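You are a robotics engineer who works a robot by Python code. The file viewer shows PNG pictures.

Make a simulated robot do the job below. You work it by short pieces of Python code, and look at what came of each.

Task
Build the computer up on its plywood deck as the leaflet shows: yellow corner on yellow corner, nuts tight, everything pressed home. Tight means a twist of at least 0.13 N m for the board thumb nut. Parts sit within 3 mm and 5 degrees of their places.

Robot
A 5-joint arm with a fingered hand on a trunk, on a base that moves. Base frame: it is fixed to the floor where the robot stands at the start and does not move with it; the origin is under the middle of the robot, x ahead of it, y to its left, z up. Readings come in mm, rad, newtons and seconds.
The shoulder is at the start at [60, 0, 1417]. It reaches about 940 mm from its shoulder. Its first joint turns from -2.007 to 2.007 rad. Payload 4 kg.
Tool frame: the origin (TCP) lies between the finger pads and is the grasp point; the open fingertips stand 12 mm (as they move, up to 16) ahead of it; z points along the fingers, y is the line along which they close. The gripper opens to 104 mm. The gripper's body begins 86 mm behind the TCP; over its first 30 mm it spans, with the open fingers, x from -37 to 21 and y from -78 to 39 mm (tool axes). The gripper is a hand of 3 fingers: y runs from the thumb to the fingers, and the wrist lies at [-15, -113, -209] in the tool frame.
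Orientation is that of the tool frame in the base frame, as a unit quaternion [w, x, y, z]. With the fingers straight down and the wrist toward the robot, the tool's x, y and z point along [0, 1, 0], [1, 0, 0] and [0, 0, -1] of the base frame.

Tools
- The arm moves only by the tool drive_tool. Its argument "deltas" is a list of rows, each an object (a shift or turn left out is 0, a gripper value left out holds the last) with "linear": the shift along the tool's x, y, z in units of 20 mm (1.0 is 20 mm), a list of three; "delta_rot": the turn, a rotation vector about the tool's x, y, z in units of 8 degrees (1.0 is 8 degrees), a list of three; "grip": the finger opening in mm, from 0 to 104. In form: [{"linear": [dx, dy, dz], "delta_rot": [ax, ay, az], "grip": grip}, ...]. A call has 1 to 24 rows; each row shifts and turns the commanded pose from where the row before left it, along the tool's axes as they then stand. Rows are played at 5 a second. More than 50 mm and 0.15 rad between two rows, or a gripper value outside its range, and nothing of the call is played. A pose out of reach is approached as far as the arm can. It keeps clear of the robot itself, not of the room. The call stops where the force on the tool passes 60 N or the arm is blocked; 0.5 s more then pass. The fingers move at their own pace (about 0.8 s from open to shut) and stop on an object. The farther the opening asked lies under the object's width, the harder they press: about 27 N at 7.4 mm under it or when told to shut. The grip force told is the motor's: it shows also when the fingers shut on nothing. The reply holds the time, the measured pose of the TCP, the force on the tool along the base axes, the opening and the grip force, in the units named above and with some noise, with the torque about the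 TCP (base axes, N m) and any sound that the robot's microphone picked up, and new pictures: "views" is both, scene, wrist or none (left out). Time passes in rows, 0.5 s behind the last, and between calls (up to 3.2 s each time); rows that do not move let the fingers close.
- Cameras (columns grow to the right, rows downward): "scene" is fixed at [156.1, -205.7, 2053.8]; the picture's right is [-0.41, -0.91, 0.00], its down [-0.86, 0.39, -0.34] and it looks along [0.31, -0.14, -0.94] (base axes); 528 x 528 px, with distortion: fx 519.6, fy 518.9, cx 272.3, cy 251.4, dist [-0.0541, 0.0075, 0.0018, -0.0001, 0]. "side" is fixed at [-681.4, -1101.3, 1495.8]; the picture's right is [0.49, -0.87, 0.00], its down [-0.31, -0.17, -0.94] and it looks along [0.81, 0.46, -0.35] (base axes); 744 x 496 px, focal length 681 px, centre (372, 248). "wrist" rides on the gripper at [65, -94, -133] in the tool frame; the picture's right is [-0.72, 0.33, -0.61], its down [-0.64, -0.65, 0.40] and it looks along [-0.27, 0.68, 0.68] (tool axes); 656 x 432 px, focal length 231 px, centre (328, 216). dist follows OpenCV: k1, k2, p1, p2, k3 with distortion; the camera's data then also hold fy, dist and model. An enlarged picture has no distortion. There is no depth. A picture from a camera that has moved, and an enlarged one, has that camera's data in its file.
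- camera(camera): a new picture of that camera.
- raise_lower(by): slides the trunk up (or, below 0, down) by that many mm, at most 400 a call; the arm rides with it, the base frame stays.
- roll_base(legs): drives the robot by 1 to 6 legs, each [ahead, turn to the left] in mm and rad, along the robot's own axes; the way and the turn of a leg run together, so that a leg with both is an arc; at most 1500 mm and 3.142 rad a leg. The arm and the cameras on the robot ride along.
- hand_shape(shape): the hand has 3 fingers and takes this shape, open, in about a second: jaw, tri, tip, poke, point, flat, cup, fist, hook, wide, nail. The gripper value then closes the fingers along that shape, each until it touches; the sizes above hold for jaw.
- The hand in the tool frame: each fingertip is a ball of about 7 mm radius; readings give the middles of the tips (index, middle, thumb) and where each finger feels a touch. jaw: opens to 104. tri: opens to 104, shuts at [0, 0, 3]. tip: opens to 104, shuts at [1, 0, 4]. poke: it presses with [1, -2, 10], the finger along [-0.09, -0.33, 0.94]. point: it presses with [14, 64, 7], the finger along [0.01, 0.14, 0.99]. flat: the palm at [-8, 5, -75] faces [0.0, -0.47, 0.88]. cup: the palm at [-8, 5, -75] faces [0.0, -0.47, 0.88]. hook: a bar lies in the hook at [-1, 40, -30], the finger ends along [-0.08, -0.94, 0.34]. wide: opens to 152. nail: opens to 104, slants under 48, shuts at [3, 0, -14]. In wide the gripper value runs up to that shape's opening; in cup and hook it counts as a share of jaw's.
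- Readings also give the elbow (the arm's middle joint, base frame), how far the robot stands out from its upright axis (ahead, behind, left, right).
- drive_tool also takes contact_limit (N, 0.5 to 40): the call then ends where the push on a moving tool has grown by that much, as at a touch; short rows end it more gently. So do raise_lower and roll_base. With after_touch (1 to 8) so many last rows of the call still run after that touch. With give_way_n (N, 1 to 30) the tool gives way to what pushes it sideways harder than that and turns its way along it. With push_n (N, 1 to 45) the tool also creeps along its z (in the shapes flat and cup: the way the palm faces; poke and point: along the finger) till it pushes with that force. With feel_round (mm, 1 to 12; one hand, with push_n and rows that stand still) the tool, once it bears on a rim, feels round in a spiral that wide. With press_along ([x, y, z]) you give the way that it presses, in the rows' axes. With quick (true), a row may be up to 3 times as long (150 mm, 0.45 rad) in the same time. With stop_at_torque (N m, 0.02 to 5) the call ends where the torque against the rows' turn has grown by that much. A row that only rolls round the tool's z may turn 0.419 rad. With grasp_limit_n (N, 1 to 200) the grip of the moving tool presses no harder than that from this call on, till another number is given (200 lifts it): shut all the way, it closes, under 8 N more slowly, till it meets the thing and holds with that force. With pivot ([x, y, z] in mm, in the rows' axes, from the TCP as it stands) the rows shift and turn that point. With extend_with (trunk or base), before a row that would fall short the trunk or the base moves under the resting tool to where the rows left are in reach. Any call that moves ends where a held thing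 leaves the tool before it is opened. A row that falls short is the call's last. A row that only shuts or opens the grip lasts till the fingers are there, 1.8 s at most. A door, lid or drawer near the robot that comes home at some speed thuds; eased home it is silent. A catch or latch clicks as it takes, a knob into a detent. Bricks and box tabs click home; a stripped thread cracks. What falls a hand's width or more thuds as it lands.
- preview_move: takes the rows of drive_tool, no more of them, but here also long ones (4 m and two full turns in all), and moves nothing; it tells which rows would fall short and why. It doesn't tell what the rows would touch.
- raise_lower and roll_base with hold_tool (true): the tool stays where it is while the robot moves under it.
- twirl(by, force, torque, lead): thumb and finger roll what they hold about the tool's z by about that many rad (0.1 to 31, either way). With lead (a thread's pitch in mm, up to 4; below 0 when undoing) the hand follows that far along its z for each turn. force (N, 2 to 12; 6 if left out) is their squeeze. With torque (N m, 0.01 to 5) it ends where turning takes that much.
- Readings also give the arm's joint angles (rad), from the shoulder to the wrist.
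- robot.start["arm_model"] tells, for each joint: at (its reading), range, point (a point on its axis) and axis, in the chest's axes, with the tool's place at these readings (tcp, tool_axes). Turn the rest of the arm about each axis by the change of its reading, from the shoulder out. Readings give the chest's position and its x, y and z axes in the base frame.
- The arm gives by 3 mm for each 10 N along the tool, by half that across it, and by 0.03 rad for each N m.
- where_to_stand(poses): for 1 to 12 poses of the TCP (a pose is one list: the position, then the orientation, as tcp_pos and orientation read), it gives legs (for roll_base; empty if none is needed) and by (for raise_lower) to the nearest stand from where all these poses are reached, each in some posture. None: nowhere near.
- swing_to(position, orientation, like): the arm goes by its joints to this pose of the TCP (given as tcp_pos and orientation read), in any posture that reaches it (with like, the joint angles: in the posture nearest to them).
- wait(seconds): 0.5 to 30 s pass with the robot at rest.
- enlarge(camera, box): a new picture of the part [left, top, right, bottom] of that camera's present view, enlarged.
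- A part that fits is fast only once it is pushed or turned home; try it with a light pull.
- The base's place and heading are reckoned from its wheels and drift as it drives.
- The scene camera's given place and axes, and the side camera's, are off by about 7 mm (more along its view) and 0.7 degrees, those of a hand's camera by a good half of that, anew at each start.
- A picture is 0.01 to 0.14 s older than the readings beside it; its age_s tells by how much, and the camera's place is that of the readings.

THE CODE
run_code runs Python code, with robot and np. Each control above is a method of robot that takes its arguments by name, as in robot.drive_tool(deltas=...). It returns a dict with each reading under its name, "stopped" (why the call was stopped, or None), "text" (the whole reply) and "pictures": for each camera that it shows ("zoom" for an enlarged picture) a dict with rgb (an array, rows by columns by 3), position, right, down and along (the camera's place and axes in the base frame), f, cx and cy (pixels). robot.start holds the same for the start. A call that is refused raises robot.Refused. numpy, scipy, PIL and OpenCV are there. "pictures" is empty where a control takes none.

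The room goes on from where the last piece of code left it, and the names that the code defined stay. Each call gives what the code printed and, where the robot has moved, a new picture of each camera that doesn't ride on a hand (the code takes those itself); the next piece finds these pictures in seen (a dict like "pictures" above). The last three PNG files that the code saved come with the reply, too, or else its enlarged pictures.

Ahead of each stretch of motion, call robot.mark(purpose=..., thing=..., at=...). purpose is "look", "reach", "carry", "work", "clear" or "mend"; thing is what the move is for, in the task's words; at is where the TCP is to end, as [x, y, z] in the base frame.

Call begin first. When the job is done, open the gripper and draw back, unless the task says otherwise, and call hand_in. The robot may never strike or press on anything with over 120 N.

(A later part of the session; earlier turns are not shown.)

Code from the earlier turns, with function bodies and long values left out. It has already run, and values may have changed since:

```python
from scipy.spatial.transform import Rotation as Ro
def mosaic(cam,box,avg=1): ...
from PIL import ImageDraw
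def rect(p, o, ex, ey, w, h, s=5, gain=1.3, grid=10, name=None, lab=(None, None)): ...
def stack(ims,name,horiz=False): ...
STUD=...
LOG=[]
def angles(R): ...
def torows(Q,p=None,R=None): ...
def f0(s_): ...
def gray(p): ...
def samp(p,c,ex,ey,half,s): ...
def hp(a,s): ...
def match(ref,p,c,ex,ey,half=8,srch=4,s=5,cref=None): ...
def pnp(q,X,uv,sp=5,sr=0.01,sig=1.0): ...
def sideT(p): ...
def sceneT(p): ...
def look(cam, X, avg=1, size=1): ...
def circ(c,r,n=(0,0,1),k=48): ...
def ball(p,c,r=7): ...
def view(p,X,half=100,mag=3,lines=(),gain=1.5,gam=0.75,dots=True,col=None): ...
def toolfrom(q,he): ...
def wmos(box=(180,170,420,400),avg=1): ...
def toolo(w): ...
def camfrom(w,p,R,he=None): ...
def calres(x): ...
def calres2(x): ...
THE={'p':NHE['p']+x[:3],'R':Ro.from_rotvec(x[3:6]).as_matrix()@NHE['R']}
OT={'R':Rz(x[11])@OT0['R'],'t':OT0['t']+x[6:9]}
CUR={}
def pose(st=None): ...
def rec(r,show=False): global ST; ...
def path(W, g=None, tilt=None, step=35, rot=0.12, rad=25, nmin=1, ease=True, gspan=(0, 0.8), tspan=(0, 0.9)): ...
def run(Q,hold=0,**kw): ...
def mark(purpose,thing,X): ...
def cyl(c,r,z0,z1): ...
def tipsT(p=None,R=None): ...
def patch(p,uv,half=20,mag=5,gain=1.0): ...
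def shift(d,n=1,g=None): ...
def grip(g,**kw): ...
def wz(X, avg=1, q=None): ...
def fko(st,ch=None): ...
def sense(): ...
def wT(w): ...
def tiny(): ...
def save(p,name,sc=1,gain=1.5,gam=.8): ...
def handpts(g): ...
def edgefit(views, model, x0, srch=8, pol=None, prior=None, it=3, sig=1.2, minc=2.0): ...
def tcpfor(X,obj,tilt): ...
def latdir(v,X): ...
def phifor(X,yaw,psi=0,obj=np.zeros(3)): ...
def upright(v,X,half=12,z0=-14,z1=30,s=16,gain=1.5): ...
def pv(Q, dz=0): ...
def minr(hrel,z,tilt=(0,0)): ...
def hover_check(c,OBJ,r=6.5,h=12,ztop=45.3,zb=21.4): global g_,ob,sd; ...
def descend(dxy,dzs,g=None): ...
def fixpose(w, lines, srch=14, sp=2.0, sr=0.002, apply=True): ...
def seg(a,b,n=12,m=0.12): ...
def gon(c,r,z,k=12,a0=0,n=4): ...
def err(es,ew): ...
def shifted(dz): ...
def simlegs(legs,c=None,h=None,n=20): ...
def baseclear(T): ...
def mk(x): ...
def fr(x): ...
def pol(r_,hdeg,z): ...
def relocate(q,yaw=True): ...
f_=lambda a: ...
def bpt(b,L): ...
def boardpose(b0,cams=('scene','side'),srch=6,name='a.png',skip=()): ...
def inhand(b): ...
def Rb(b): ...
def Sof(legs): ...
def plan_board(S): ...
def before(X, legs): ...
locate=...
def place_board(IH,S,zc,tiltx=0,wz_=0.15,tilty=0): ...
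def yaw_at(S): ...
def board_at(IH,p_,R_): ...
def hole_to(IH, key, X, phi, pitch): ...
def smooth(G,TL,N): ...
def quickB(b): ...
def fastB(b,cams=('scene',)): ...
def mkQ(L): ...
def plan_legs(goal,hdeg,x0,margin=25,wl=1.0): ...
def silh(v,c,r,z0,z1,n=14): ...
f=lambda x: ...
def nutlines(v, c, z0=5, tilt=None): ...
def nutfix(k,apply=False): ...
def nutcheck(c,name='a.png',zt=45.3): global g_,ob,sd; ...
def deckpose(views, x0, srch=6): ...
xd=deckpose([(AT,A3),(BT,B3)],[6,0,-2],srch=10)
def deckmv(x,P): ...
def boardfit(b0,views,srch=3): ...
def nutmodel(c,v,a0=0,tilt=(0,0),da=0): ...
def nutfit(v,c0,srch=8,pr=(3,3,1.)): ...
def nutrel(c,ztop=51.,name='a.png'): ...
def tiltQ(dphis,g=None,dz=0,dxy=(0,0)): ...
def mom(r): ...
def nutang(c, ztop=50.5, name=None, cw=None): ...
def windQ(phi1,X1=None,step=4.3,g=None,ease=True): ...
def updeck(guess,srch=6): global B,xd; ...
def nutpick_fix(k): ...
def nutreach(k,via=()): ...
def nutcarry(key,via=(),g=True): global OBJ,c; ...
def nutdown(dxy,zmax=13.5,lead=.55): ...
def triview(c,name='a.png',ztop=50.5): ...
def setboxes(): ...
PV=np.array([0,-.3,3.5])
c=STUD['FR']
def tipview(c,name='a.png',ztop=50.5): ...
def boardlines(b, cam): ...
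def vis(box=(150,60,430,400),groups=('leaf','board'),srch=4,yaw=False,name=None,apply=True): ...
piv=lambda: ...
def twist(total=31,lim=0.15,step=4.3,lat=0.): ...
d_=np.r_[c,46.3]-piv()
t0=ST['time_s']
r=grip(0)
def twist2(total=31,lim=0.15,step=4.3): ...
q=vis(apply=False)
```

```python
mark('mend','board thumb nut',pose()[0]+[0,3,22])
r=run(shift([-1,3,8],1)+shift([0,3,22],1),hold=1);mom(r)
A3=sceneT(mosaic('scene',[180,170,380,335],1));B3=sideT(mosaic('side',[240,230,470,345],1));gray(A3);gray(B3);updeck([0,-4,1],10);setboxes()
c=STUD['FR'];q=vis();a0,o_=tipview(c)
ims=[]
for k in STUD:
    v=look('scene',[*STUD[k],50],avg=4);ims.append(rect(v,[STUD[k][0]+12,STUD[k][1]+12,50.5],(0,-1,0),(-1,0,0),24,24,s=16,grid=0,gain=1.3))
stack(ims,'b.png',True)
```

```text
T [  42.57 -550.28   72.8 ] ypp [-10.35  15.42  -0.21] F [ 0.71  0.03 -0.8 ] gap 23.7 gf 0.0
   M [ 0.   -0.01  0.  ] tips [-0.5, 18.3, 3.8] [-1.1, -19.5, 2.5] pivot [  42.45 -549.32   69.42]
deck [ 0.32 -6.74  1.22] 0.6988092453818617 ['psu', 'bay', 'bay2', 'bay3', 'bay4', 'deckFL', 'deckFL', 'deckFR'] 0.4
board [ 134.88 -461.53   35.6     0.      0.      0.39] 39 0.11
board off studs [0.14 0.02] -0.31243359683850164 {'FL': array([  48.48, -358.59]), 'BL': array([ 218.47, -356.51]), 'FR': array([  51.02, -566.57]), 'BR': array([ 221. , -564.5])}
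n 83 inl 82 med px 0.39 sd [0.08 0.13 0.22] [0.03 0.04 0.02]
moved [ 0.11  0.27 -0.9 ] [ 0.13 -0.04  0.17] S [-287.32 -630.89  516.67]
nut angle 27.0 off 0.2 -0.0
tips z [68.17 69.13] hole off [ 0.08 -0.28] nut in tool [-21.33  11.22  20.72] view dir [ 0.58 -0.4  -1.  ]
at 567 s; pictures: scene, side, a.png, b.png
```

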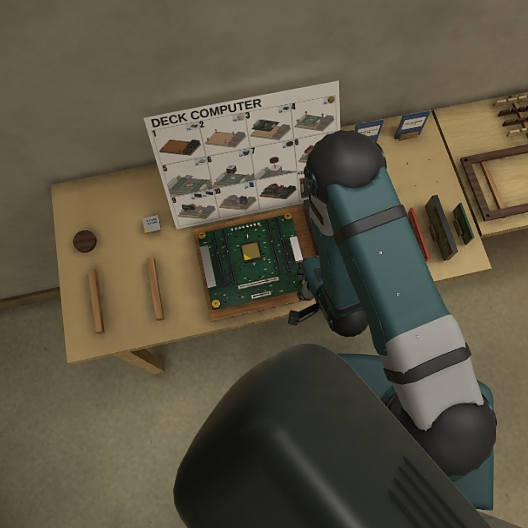

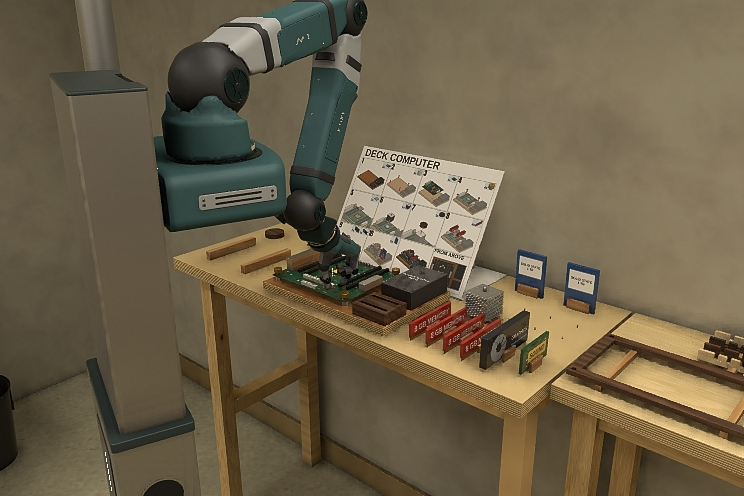

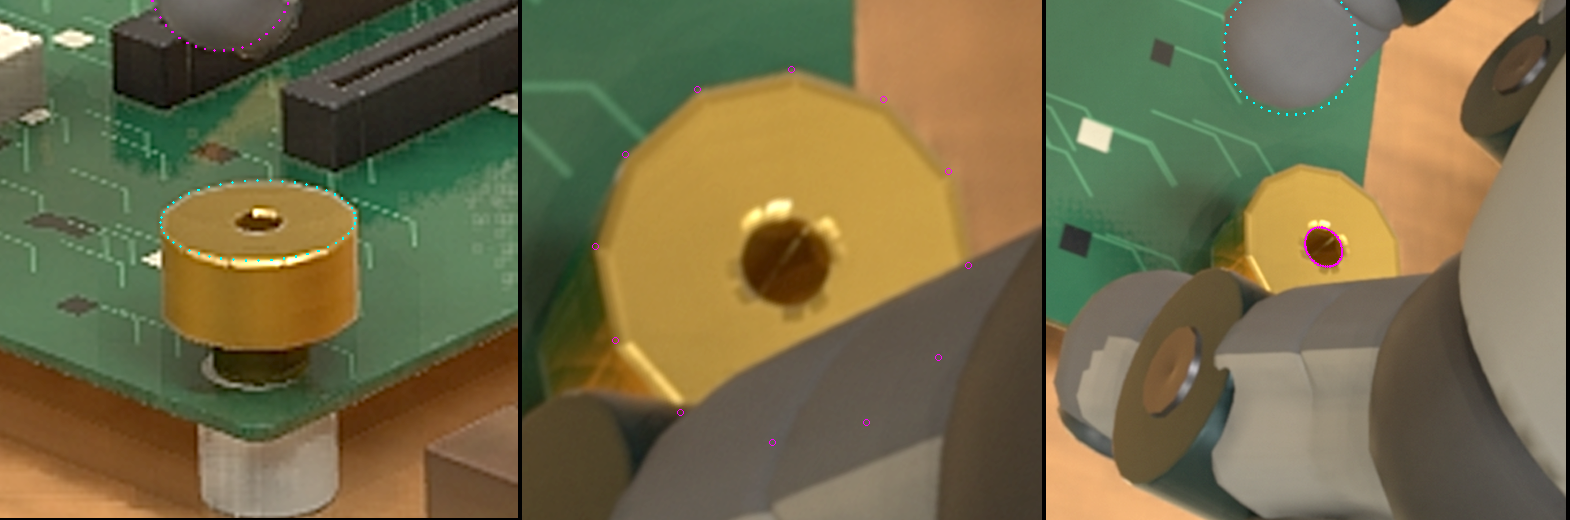

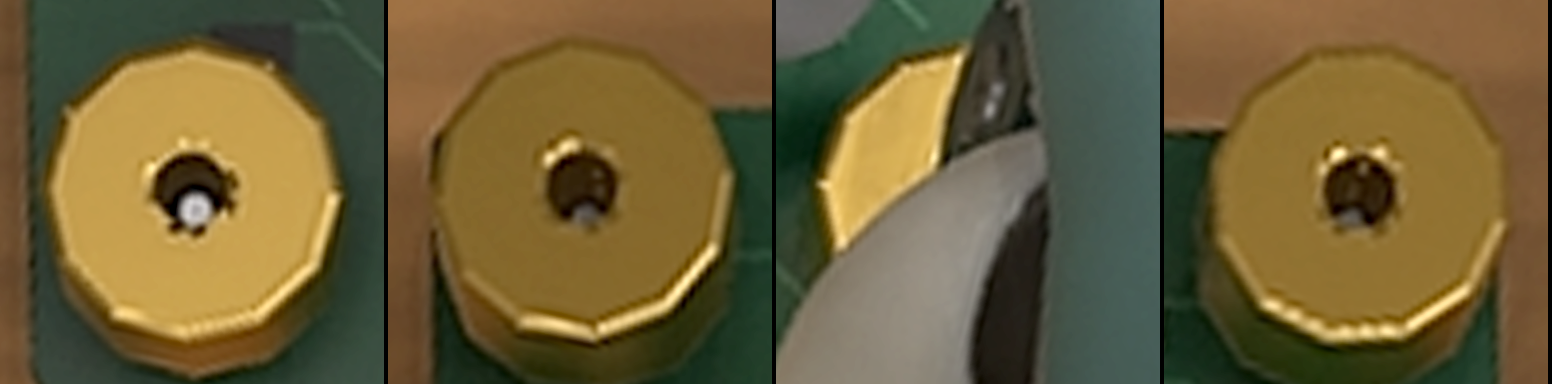

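```python
PV=np.array([.4,-.3,3.5]);c=STUD['FR']
X=np.r_[c,46.3];mark('mend','board thumb nut',X+[0,0,3.4])
d_=X-piv()
r=run(tiltQ([-4,-17,-30,-32.5],dxy=d_[:2]*.3),quick=True,stop_at_torque=0.06);mom(r)
run(windQ(-17,X+[0,0,12])+[],hold=0) if False else None
t_=(np.radians(-17),0);G=tcpfor(X,PV,t_)
r=run(path([G+[0,0,14],G+[0,0,.5]],tilt=t_,step=10,rot=.12,rad=6,tspan=(0,.6)),hold=1)
q=vis();print('pivot off',piv()-X);a0,o_=tipview(c)
```

```text
T [  46.03 -553.     72.25] ypp [ 34.71 -17.08  -0.4 ] F [-0.65 -0.32 -0.3 ] gap 23.3 gf 0.0
   M [ 0.01 -0.03  0.04] tips [-0.5, 18.3, 3.8] [-1.1, -19.5, 2.5] pivot [  46.17 -553.69   68.78]
T [  50.87 -565.32   49.72] ypp [ 32.57 -16.97  -0.01] F [0.2  0.04 0.7 ] gap 23.3 gf 0.0
n 48 inl 48 med px 0.43 sd [0.17 0.17 0.23] [0.05 0.04 0.02]
moved [-0.03 -0.36  0.37] [0.11 0.22 0.15] S [-287.33 -631.3   517.04]
pivot off [-0.09  0.19  0.32]
nut angle 28.0 off -0.2 -0.0
tips z [46.6  48.01] hole off [ 0.44 -0.27] nut in tool [-0.14 -0.1   4.  ] view dir [ 1.32 -0.37 -1.  ]
at 569 s; pictures: scene, side, a.png
```

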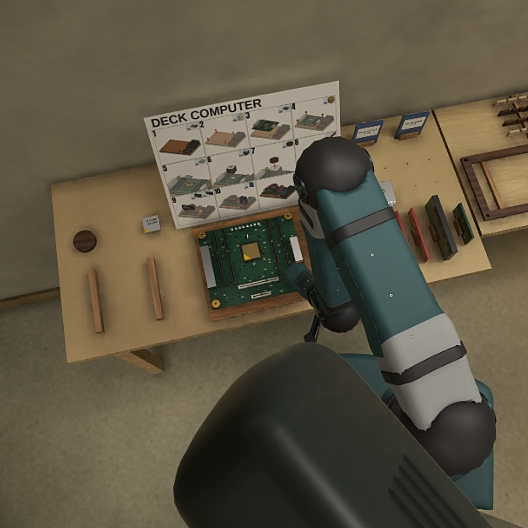

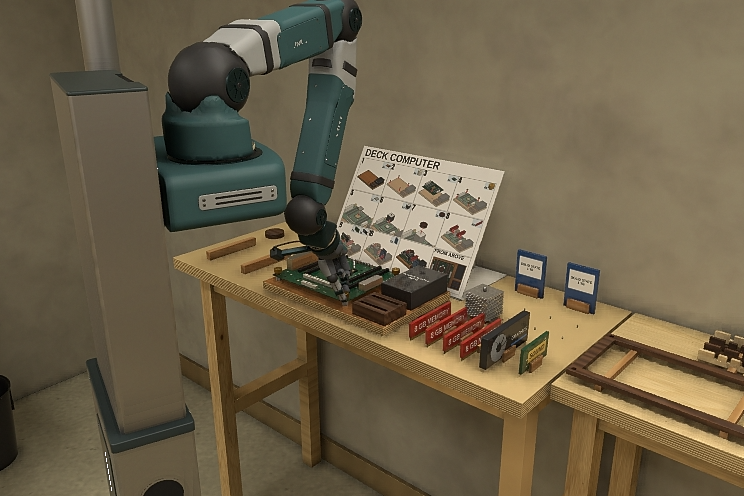

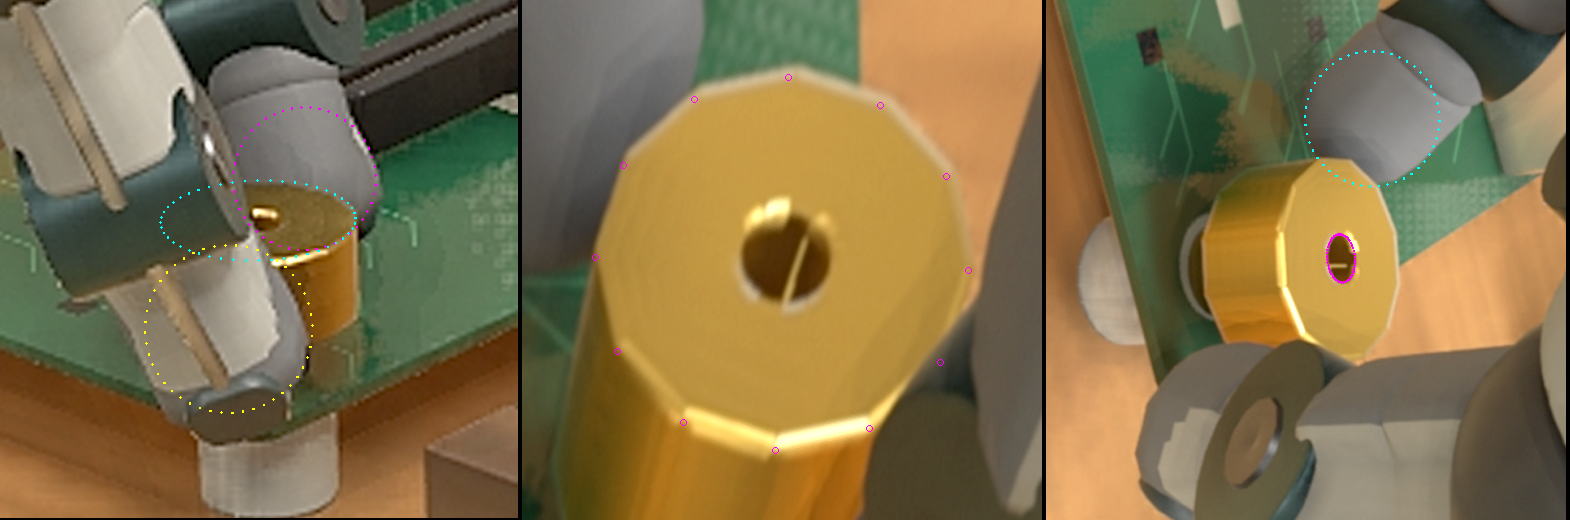

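```python
def flick(d=(1.5,3.5,6,19,32,34),lim=0.16,N=24,after=True,nopen=1):
    Q=tiltQ(list(d));Q=[(a,b,0. if i==0 else (23. if i==len(Q)-nopen else None)) for i,(a,b,_) in enumerate(Q)]
    kw=dict(quick=True,stop_at_torque=lim,grasp_limit_n=N)
    if after:
        try: r=run(Q,after_touch=nopen,**kw)
        except robot.Refused as e_: print('refused',e_);r=run(Q,**kw)
    else: r=run(Q,**kw)
    mom(r);s_=r['stopped']
    if r['grip_force']>3: r=grip(23);mom(r)
    return s_
mark('work','board thumb nut',pose()[0])
s_=flick()
q=vis(apply=False);a0,o_=tipview(c)
```

```text
refused after_touch goes with contact_limit, without extend_with, and is less than the rows
T [  51.   -567.53   50.9 ] ypp [-15.32  16.88   0.08] F [-0.66  0.29 -0.7 ] gap 22.0 gf 0.1
   M [-0.03  0.02  0.01] tips [3.1, 15.8, 3.9] [-0.1, -16.5, 2.4] pivot [  51.07 -566.1    47.66]
n 59 inl 58 med px 0.3 sd [0.08 0.13 0.2 ] [0.03 0.04 0.02]
vis [-0.24  0.42 -0.78] [ 0.16 -0.02  0.12]
nut angle 25.0 off 0.8 -0.8
tips z [48.04 48.59] hole off [ 0.75 -0.83] nut in tool [-1.02  0.72  4.49] view dir [ 0.58 -0.36 -1.  ]
at 571 s; pictures: scene, side, a.png
```

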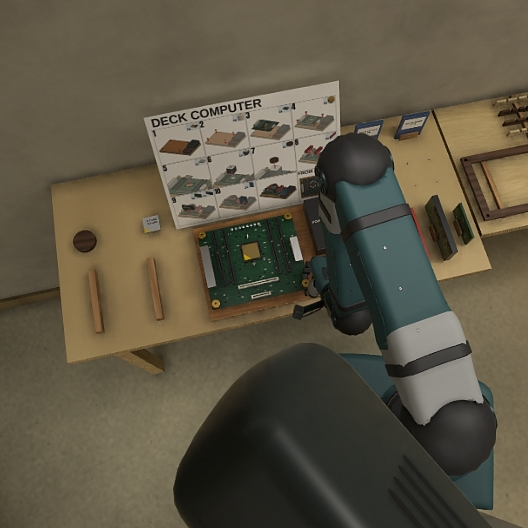

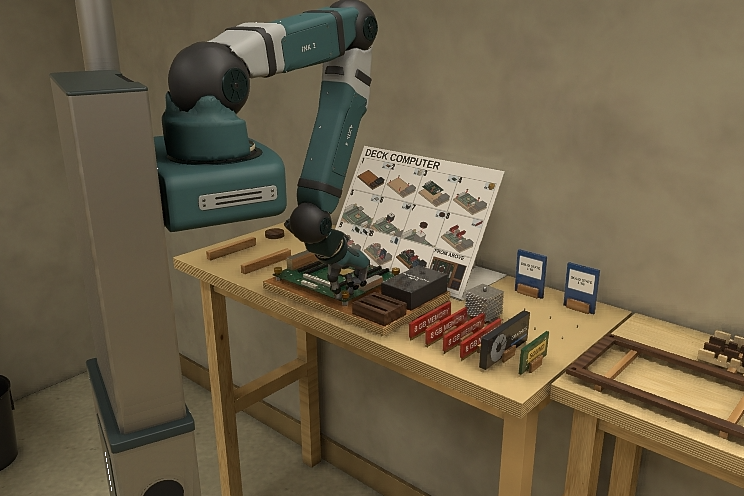

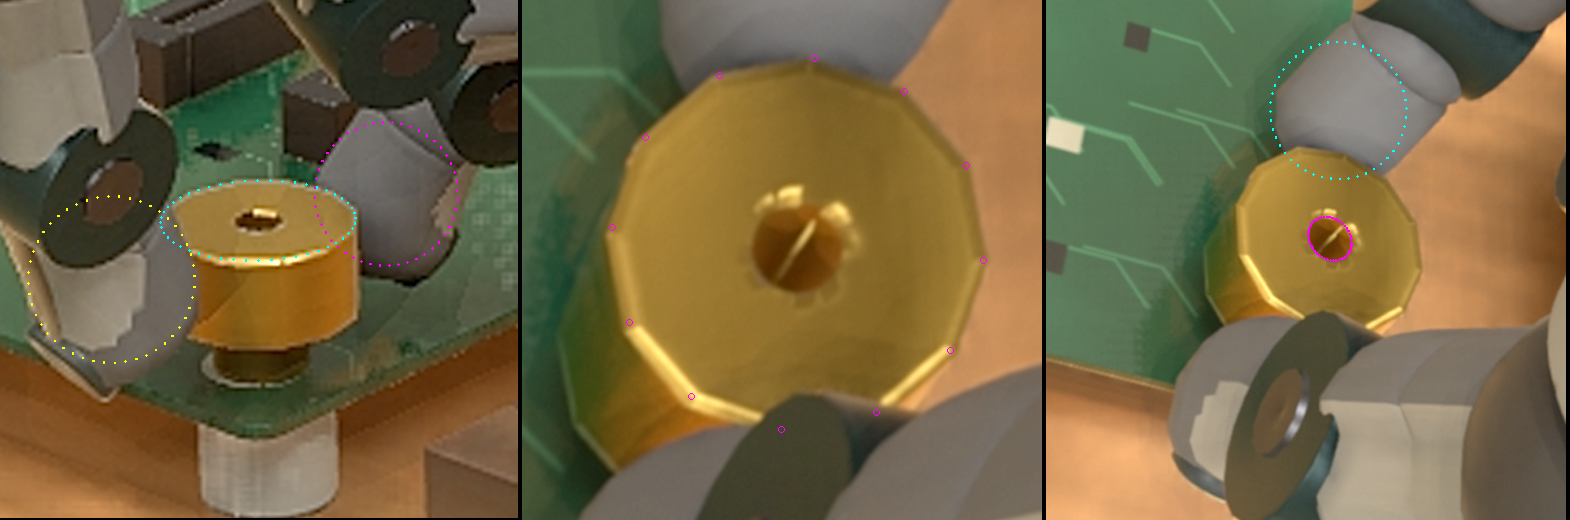

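```python
relocate(q,yaw=False)
def windback(phi=-19,z=46.3,tol=.9):
    X=np.r_[c,z];left=pose()[1][:2,0]
    r=run(windQ(phi,X,step=4.9),hold=1);q=vis(VB);d_=X-piv();print('pivot off',-d_)
    if np.linalg.norm(d_)>tol: run(shift(d_,1),hold=1);q=vis(VB);print('pivot off',piv()-X)
VB=(150,60,430,400)
windback(-19)
s_=flick((1.5,3,5,7,21,35,37),lim=0.12,N=200,after=False)
q=vis(VB);a0,o_=tipview(c)
```

```text
moved [-0.24  0.42 -0.78] [ 0.16 -0.02  0.12] S [-287.77 -630.95  516.26]
T [  49.89 -566.77   49.42] ypp [ 34.99 -19.1   -0.  ] F [-0.19  0.47  0.3 ] gap 22.7 gf 0.2
n 46 inl 46 med px 0.34 sd [0.19 0.17 0.23] [0.05 0.04 0.02]
moved [ 0.22 -0.01  0.25] [0.1  0.18 0.24] S [-287.45 -630.9   516.51]
pivot off [-0.71 -1.01 -0.07]
T [  51.22 -565.42   49.2 ] ypp [ 35.08 -19.03  -0.03] F [-0.78 -0.75 -0.8 ] gap 22.7 gf 0.0
n 46 inl 46 med px 0.36 sd [0.18 0.17 0.23] [0.05 0.04 0.02]
moved [-0.21 -0.49  0.09] [0.14 0.18 0.11] S [-287.66 -631.39  516.6 ]
pivot off [ 0.19 -0.13 -0.45]
T [  50.34 -567.83   50.05] ypp [-16.69  17.99   0.1 ] F [-0.15  0.28 -1.4 ] gap 19.7 gf 0.0
   M [ 0.   -0.01  0.01] tips [1.1, 16.8, 2.0] [-7.5, -17.3, 2.5] pivot [  50.47 -566.34   46.84]
n 62 inl 61 med px 0.46 sd [0.08 0.12 0.19] [0.03 0.03 0.02]
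moved [ 1.69 -0.55 -0.36] [ 0.01 -0.21  0.53] S [-286.01 -631.76  516.24]
nut angle 25.0 off 0.2 -0.0
tips z [48.1  45.02] hole off [ 0.09 -0.08] nut in tool [ 0.27 -1.38  3.65] view dir [ 0.57 -0.35 -1.  ]
at 575 s; pictures: scene, side, a.png
```

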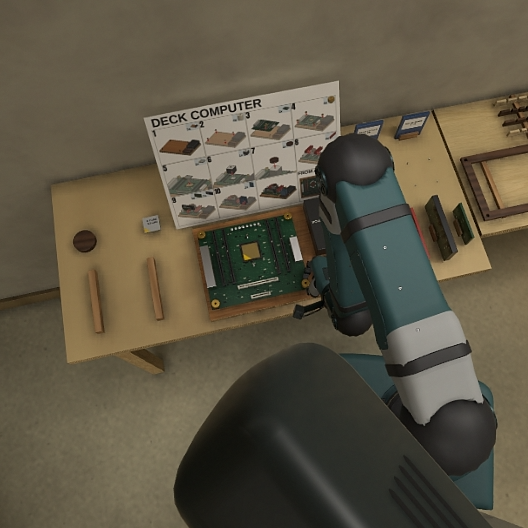

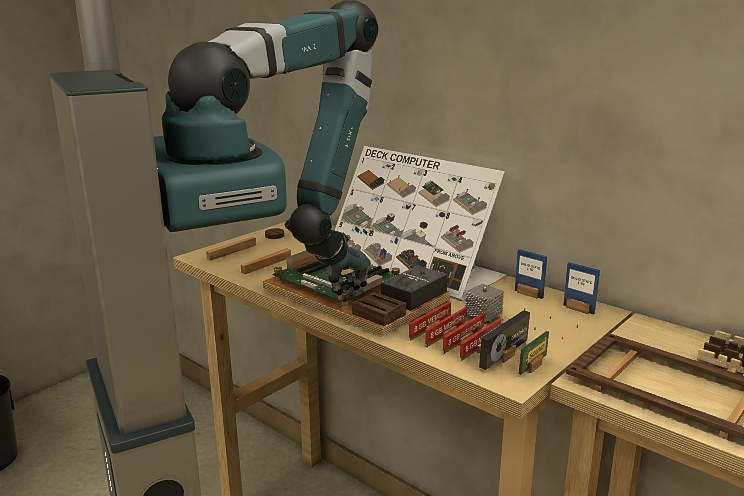

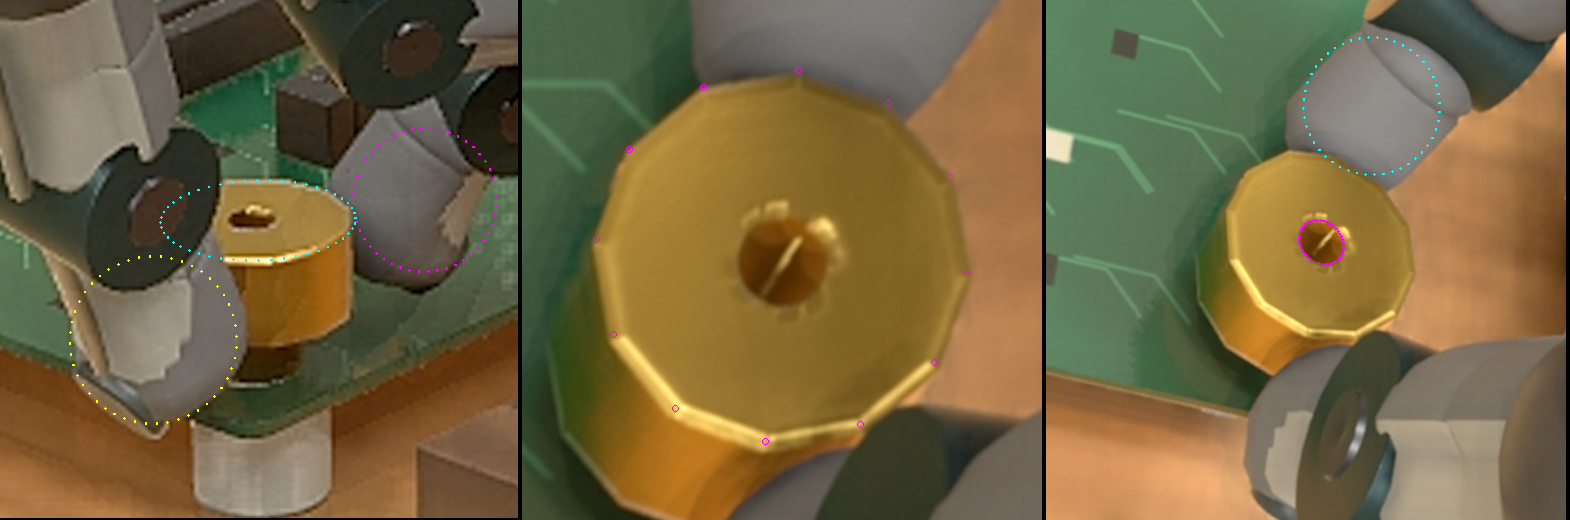

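```python
A3=sceneT(mosaic('scene',[180,170,380,335],1));B3=sideT(mosaic('side',[240,230,470,345],1));gray(A3);gray(B3);updeck(xd,4);c=STUD['FR']
q=vis(VB);a0,o_=tipview(c,'b.png')
def quiet(rows,**kw):
    global ST
    r=robot.drive_tool(deltas=rows,**kw);ST=r;CUR['o']=fko(r);LOG.append({k:v for k,v in r.items() if k!='pictures'});return r
def state(r):
    p_,R_=pose();F=OT['R']@np.array(r['force']);M=OT['R']@np.array(r['moment']);y=np.r_[R_[:2,1],0];y/=np.linalg.norm(y);l=np.array([-y[1],y[0],0]);t=r['fingertips']
    M=M-np.cross(R_@PV,F)/1000
    print('t',r['time_s'],'yaw/phi',np.degrees(angles(R_)[:2]).round(1),'Mz',M[2].round(3),'Mc',(M@y).round(2),'F lat/along/z',np.round([F@l,F@y,F[2]],1),'idx',t[0],'thb',t[2],'gf',r['grip_force'],r['stopped'] or '')
    return M[2],F@l,l,(t[0][0]+t[2][0])/2
def slowturn(phimax=24,goal=.15,step=5.,N=200):
    r=quiet([{'grip':0.}],grasp_limit_n=N);hist=[]
    while True:
        mz,fl,l,tx=state(r);hist.append(mz)
        if r['stopped'] or abs(fl)>5.5 or abs(tx)>3.2: why='drift';break
        if mz>=goal: why='tight';break
        if len(hist)>3 and max(hist)>.08 and mz<max(hist)-.07: why='slipped';break
        if np.degrees(angles(pose()[1])[1])+step>phimax+1: why='range';break
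        r=quiet(torows(tiltQ([step/2,step],dxy=-np.clip(.2*fl,-.8,.8)*l[:2])))
    r=quiet([{'grip':23.}]);state(r);sense();print(why);return why
def phi_for_yaw(yaw,X):
    return np.degrees(phifor(X,np.radians(yaw),0,PV))
ph=phi_for_yaw(a0+15-2,np.r_[c,47]);print(ph)
windback(ph,47.,tol=.8)
why=slowturn()
q=vis(VB);a0,o_=tipview(c)
```

```text
deck [ 0.24 -6.19  1.02] 0.586389871106391 ['psu', 'bay', 'bay2', 'bay3', 'bay4', 'deckFL', 'deckFL', 'deckFR', 'psuFL'] 0.3
board [ 134.98 -460.97   35.6     0.      0.      0.26] 36 0.09
board off studs [0.2  0.03] -0.32811260037778656 {'FL': array([  48.71, -357.87]), 'BL': array([ 218.71, -356.13]), 'FR': array([  50.84, -565.86]), 'BR': array([ 220.83, -564.12])}
n 62 inl 61 med px 0.33 sd [0.08 0.12 0.2 ] [0.03 0.04 0.02]
moved [-0.22  0.79  0.16] [-0.05 -0.19  0.36] S [-286.22 -630.97  516.4 ]
nut angle 25.0 off 0.2 -0.0
tips z [48.26 45.19] hole off [ 0.14 -0.09] nut in tool [ 0.17 -1.27  3.79] view dir [ 0.57 -0.35 -1.  ]
-21.376140388942904
Traceback (most recent call last):
  File "code157", line 24, in <module>
    windback(ph,47.,tol=.8)
    ~~~~~~~~^^^^^^^^^^^^^^^
  File "code156", line 4, in windback
    r=run(windQ(phi,X,step=4.9),hold=1);q=vis(VB);d_=X-piv();print('pivot off',-d_)
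  File "code21", line 46, in run
    r=rec(robot.drive_tool(deltas=rows[i:i+k],**kw))
          ~~~~~~~~~~~~~~~~^^^^^^^^^^^^^^^^^^^^^^^^^
Refused: row 4 steps farther than a row can; nothing moved
at 575 s; pictures: scene, side, b.png
```

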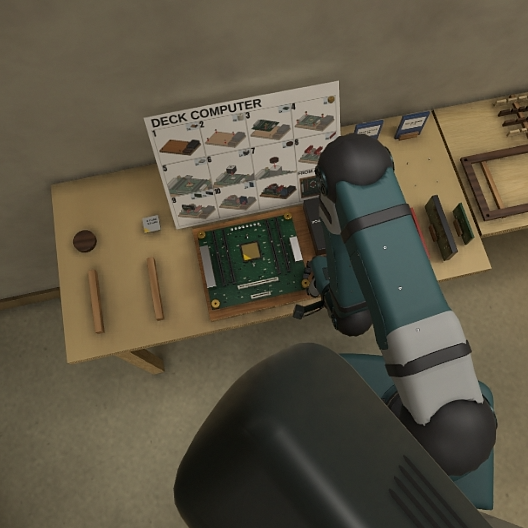

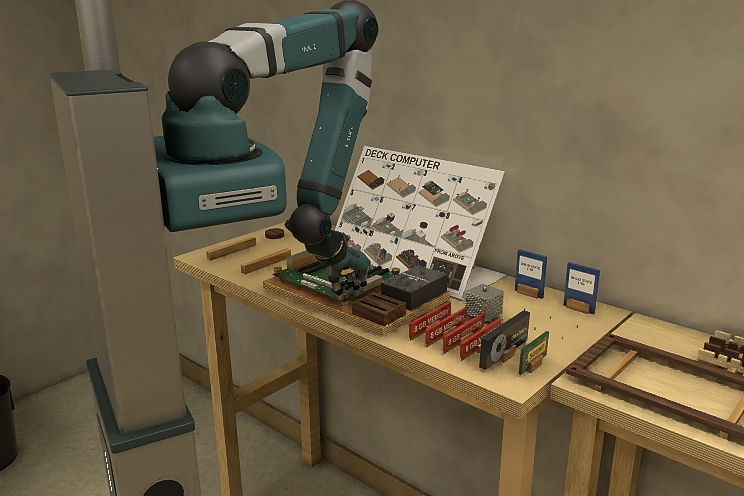

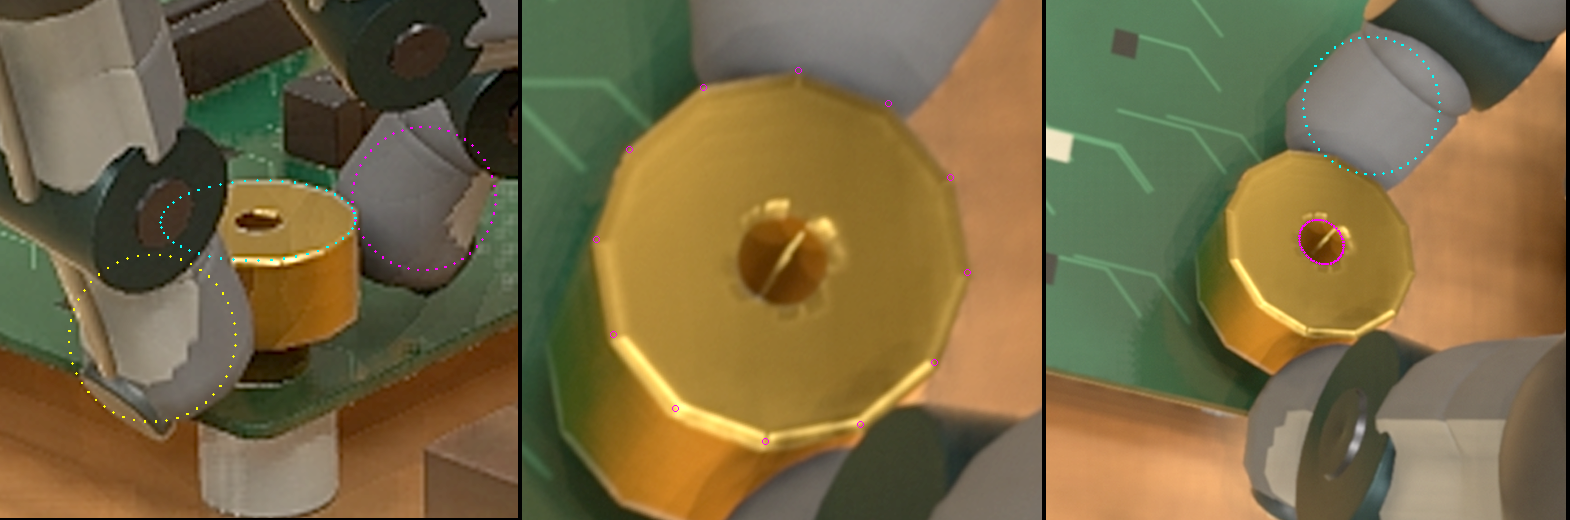

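```python
def windback(phi=-19,z=46.3,tol=.9):
    X=np.r_[c,z]
    r=run(windQ(phi,X,step=4.4),hold=1);mom(r);q=vis(VB);d_=X-piv();print('pivot off',-d_)
    if np.linalg.norm(d_)>tol: run(shift(d_,1),hold=1);q=vis(VB);print('pivot off',piv()-X)
windback(ph,47.,tol=.9)
a0,o_=tipview(c)
```

```text
T [  50.81 -565.04   49.7 ] ypp [ 38.   -21.27   0.17] F [-0.35  0.24  0.  ] gap 26.0 gf 0.0
   M [-0.01  0.01  0.04] tips [0.3, 17.5, 4.0] [-1.0, -19.9, 2.6] pivot [  51.12 -565.93   46.3 ]
n 41 inl 41 med px 0.35 sd [0.21 0.17 0.24] [0.06 0.04 0.02]
moved [-0.56 -0.12  0.16] [0.1  0.11 0.18] S [-286.75 -631.22  516.57]
pivot off [-0.29 -0.19 -0.54]
nut angle 25.0 off -0.2 0.2
tips z [45.98 47.87] hole off [ 0.51 -0.13] nut in tool [0.05 0.37 3.81] view dir [ 1.51 -0.32 -1.  ]
at 578 s; pictures: scene, side, a.png
```

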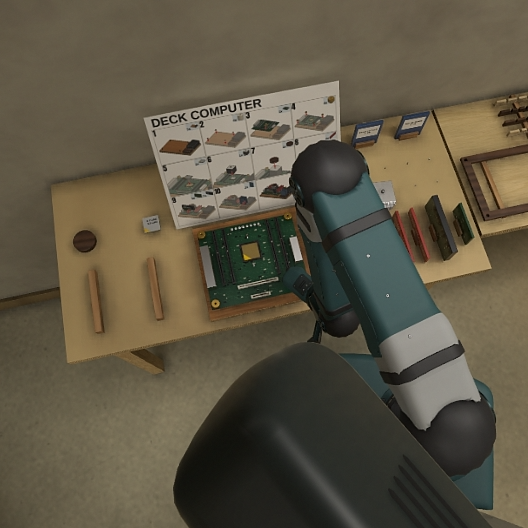

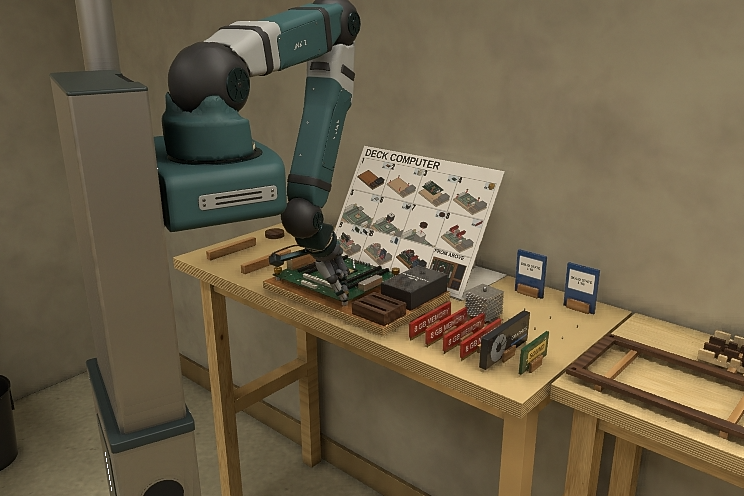

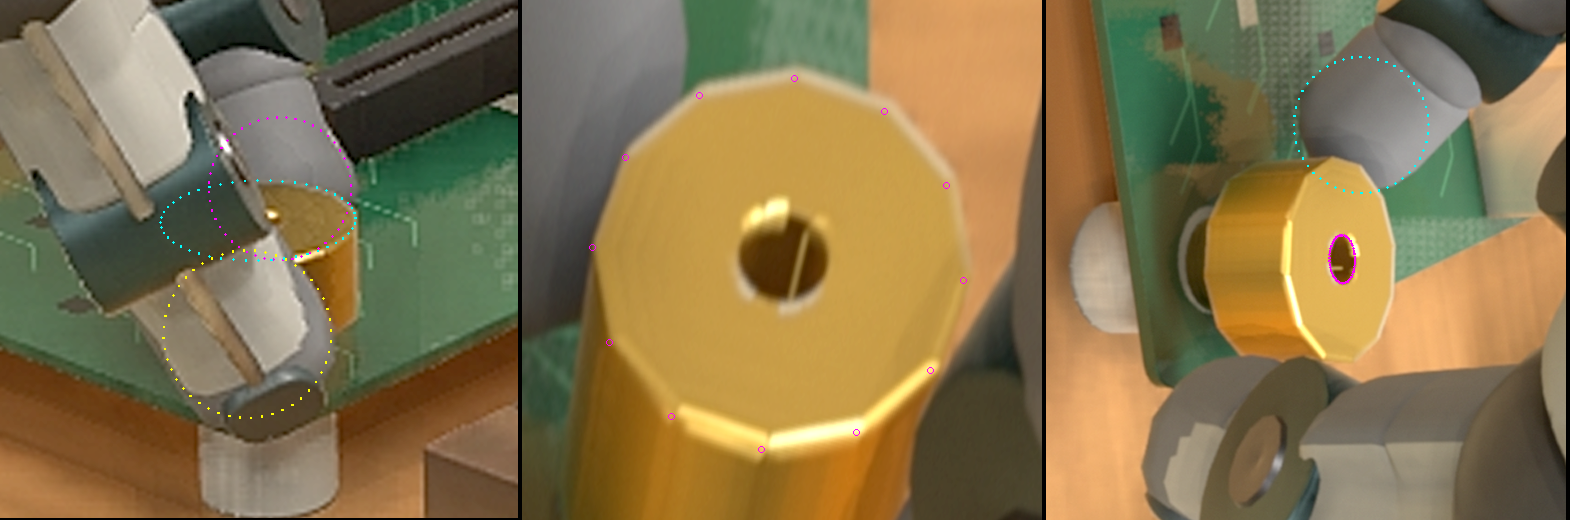

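```python
mark('work','board thumb nut',pose()[0])
why=slowturn(phimax=20)
q=vis(VB);a0,o_=tipview(c)
```

```text
t 579.1 yaw/phi [ 38.  -21.3] Mz 0.05 Mc -0.05 F lat/along/z [-0.6 -0.1 -0.5] idx [2.2, 11.0, 2.6] thb [0.3, -13.9, 2.3] gf 27.5 
t 580.5 yaw/phi [ 32.2 -16.6] Mz 0.059 Mc -0.0 F lat/along/z [1.  1.4 0.2] idx [2.2, 11.0, 2.6] thb [-1.4, -14.7, 2.2] gf 27.0 
t 581.2 yaw/phi [ 25.3 -11.5] Mz 0.09 Mc 0.03 F lat/along/z [ 0.8  2.1 -0.9] idx [2.2, 11.0, 2.6] thb [-1.4, -14.7, 2.2] gf 26.9 
t 581.9 yaw/phi [18.2 -6.5] Mz 0.08 Mc 0.0 F lat/along/z [ 0.5  2.4 -0.9] idx [2.6, 12.7, 3.6] thb [-0.1, -14.0, 1.8] gf 27.1 
t 582.6 yaw/phi [10.8 -1.6] Mz 0.101 Mc -0.04 F lat/along/z [1.  2.7 0.3] idx [2.6, 12.7, 3.6] thb [-0.1, -14.0, 1.8] gf 26.7 
t 583.3 yaw/phi [3.3 3.3] Mz 0.091 Mc 0.01 F lat/along/z [ 0.1  1.6 -0.3] idx [2.6, 12.7, 3.6] thb [1.2, -13.1, 1.1] gf 26.9 
t 584.1 yaw/phi [-4.3  8.4] Mz 0.142 Mc -0.04 F lat/along/z [ 2.6  1.2 -1.2] idx [2.6, 12.7, 3.6] thb [1.2, -13.1, 1.1] gf 26.8 
t 584.8 yaw/phi [-11.   13.4] Mz 0.14 Mc -0.03 F lat/along/z [ 3.7 -0.8 -1. ] idx [2.6, 12.7, 3.6] thb [1.3, -13.1, 2.2] gf 28.0 
t 585.5 yaw/phi [-17.5  18.5] Mz 0.133 Mc -0.02 F lat/along/z [ 5.2  0.7 -0.4] idx [2.6, 12.7, 3.6] thb [1.7, -13.9, 2.5] gf 26.9 
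t 587.4 yaw/phi [-17.4  18.5] Mz 0.02 Mc -0.02 F lat/along/z [ 0.8 -0.3 -0.1] idx [1.1, 17.3, 4.3] thb [0.3, -18.5, 1.2] gf 0.0 
range
n 61 inl 60 med px 0.32 sd [0.08 0.12 0.21] [0.03 0.04 0.02]
moved [-0.65  0.34 -0.07] [0.13 0.01 0.13] S [-287.97 -630.34  516.5 ]
nut angle 5.0 off 0.2 -0.0
tips z [45.67 48.48] hole off [ 0.12 -0.11] nut in tool [1.01 0.29 3.67] view dir [ 0.58 -0.35 -1.  ]
at 587 s; pictures: scene, side, a.png
```

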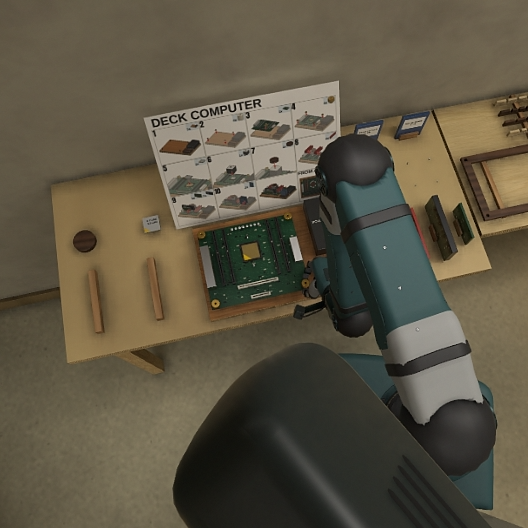

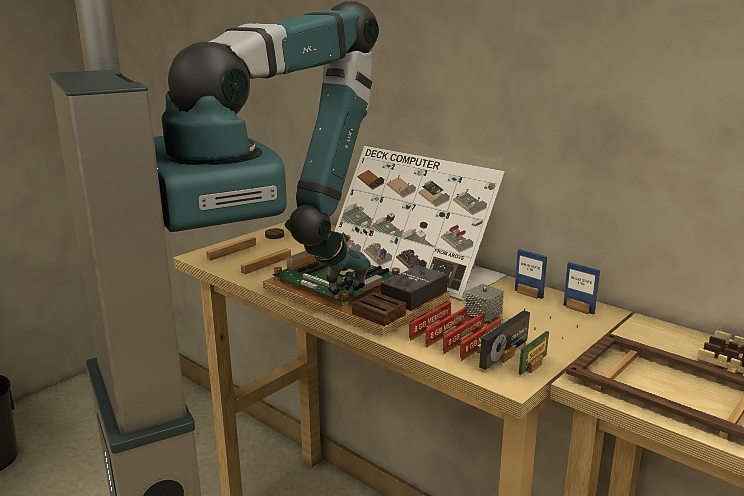

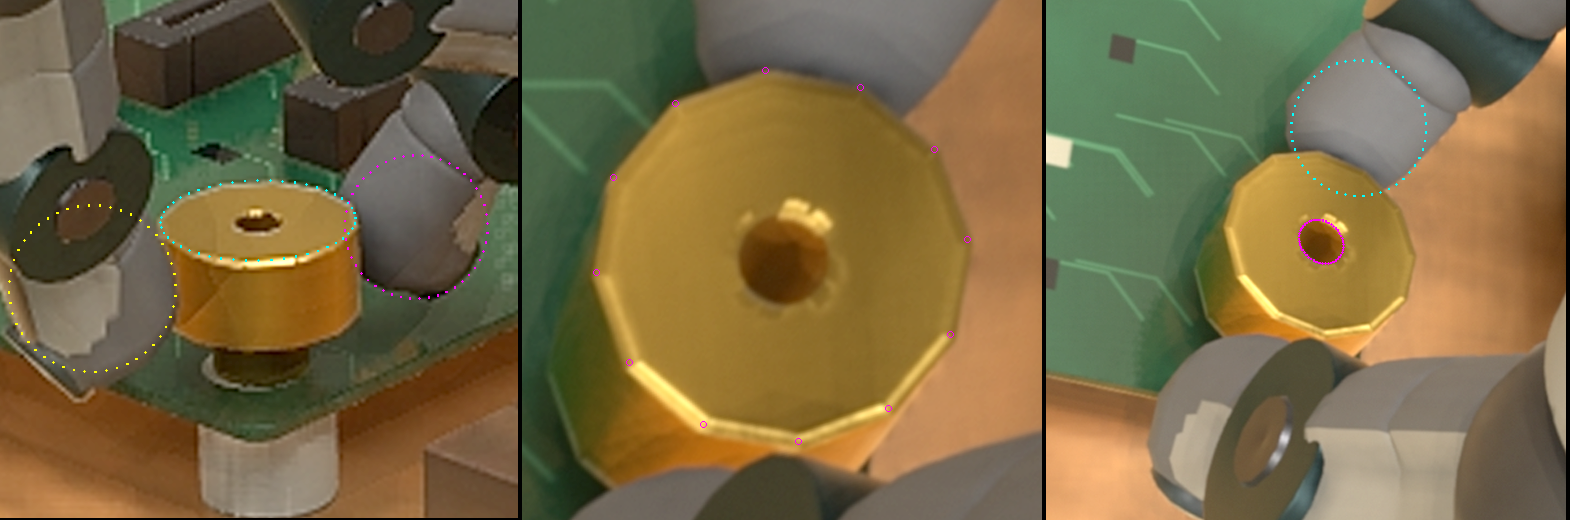

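```python
def slowturn(phimax=24,goal=.16,step=4.5,N=200,maxyaw=99):
    r=quiet([{'grip':0.}],grasp_limit_n=N);hist=[];y0=np.degrees(angles(pose()[1])[0])
    while True:
        mz,fl,l,tx=state(r);hist.append(mz)
        if r['stopped'] or abs(fl)>5.5 or abs(tx)>3.4: why='drift';break
        if len(hist)>2 and np.mean(hist[-2:])>=goal: why='tight';break
        if len(hist)>3 and max(hist)>.1 and mz<max(hist)-.075: why='slipped';break
        if np.degrees(angles(pose()[1])[1])+step>phimax+1 or y0-np.degrees(angles(pose()[1])[0])>maxyaw: why='range';break
        r=quiet(torows(tiltQ([step/2,step],dxy=np.clip(.12*fl,-.6,.6)*l[:2])))
    r=quiet([{'grip':23.}]);state(r);sense();print(why);return why
PV=np.array([.8,-.6,3.5])
ph=phi_for_yaw(a0+15-2,np.r_[c,47]);print(ph)
windback(ph,47.,tol=1.)
why=slowturn(phimax=18,goal=.165,maxyaw=26)
q=vis(VB);a0,o_=tipview(c)
```

```text
-6.575572688795929
T [  50.99 -567.74   51.74] ypp [17.91 -6.6   0.05] F [-0.05 -0.31 -0.5 ] gap 20.7 gf 0.0
   M [ 0.03 -0.04  0.  ] tips [0.9, 18.4, 5.1] [-0.5, -19.0, 3.0] pivot [  50.3  -567.55   48.17]
n 53 inl 52 med px 0.34 sd [0.08 0.18 0.16] [0.05 0.02 0.02]
moved [ 0.69 -0.1   0.11] [0.12 0.06 0.13] S [-287.24 -630.4   516.61]
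pivot off [ 0.14 -1.8   1.28]
T [  52.44 -565.35   51.09] ypp [18.4  -6.69 -0.11] F [0.93 0.47 0.2 ] gap 20.7 gf 0.1
n 55 inl 54 med px 0.33 sd [0.08 0.17 0.16] [0.05 0.02 0.02]
moved [-1.41 -0.45 -0.44] [ 0.18  0.26 -0.03] S [-288.65 -630.8   516.17]
pivot off [-0.5   0.24  0.08]
t 591.1 yaw/phi [18.2 -6.6] Mz -0.101 Mc -0.01 F lat/along/z [-2.  -0.3 -0.2] idx [0.1, 13.0, 3.4] thb [1.5, -13.9, 3.5] gf 27.6 
t 592.0 yaw/phi [11.4 -2. ] Mz -0.02 Mc -0.04 F lat/along/z [ 0.1 -0.8  0.2] idx [0.1, 13.0, 3.4] thb [1.1, -13.7, 3.2] gf 26.9 
t 592.8 yaw/phi [4.6 2.5] Mz -0.038 Mc -0.01 F lat/along/z [2.6 0.6 0.2] idx [1.2, 13.3, 3.9] thb [-1.2, -13.6, 2.0] gf 27.4 
t 593.6 yaw/phi [-1.9  6.9] Mz 0.003 Mc 0.01 F lat/along/z [4.3 0.1 0.3] idx [1.3, 11.9, 4.1] thb [-2.1, -12.7, 1.7] gf 26.9 
t 594.4 yaw/phi [-8.2 11.5] Mz 0.03 Mc -0.02 F lat/along/z [ 1.3 -0.6  0.8] idx [1.3, 11.9, 4.1] thb [-2.9, -12.8, 2.5] gf 26.6 
t 595.7 yaw/phi [-8.2 11.4] Mz -0.01 Mc -0.02 F lat/along/z [-0.3  0.3 -0.4] idx [-0.1, 18.4, 3.8] thb [0.7, -18.8, 3.2] gf 0.2 
range
n 55 inl 54 med px 0.41 sd [0.08 0.15 0.21] [0.04 0.04 0.02]
moved [1.35 0.33 0.63] [ 0.15 -0.06  0.12] S [-287.33 -630.56  516.8 ]
nut angle 5.0 off 0.2 -0.0
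tips z [45.95 46.77] hole off [ 0.13 -0.09] nut in tool [-0.31 -0.39  3.44] view dir [ 0.62 -0.39 -1.  ]
at 596 s; pictures: scene, side, a.png
```

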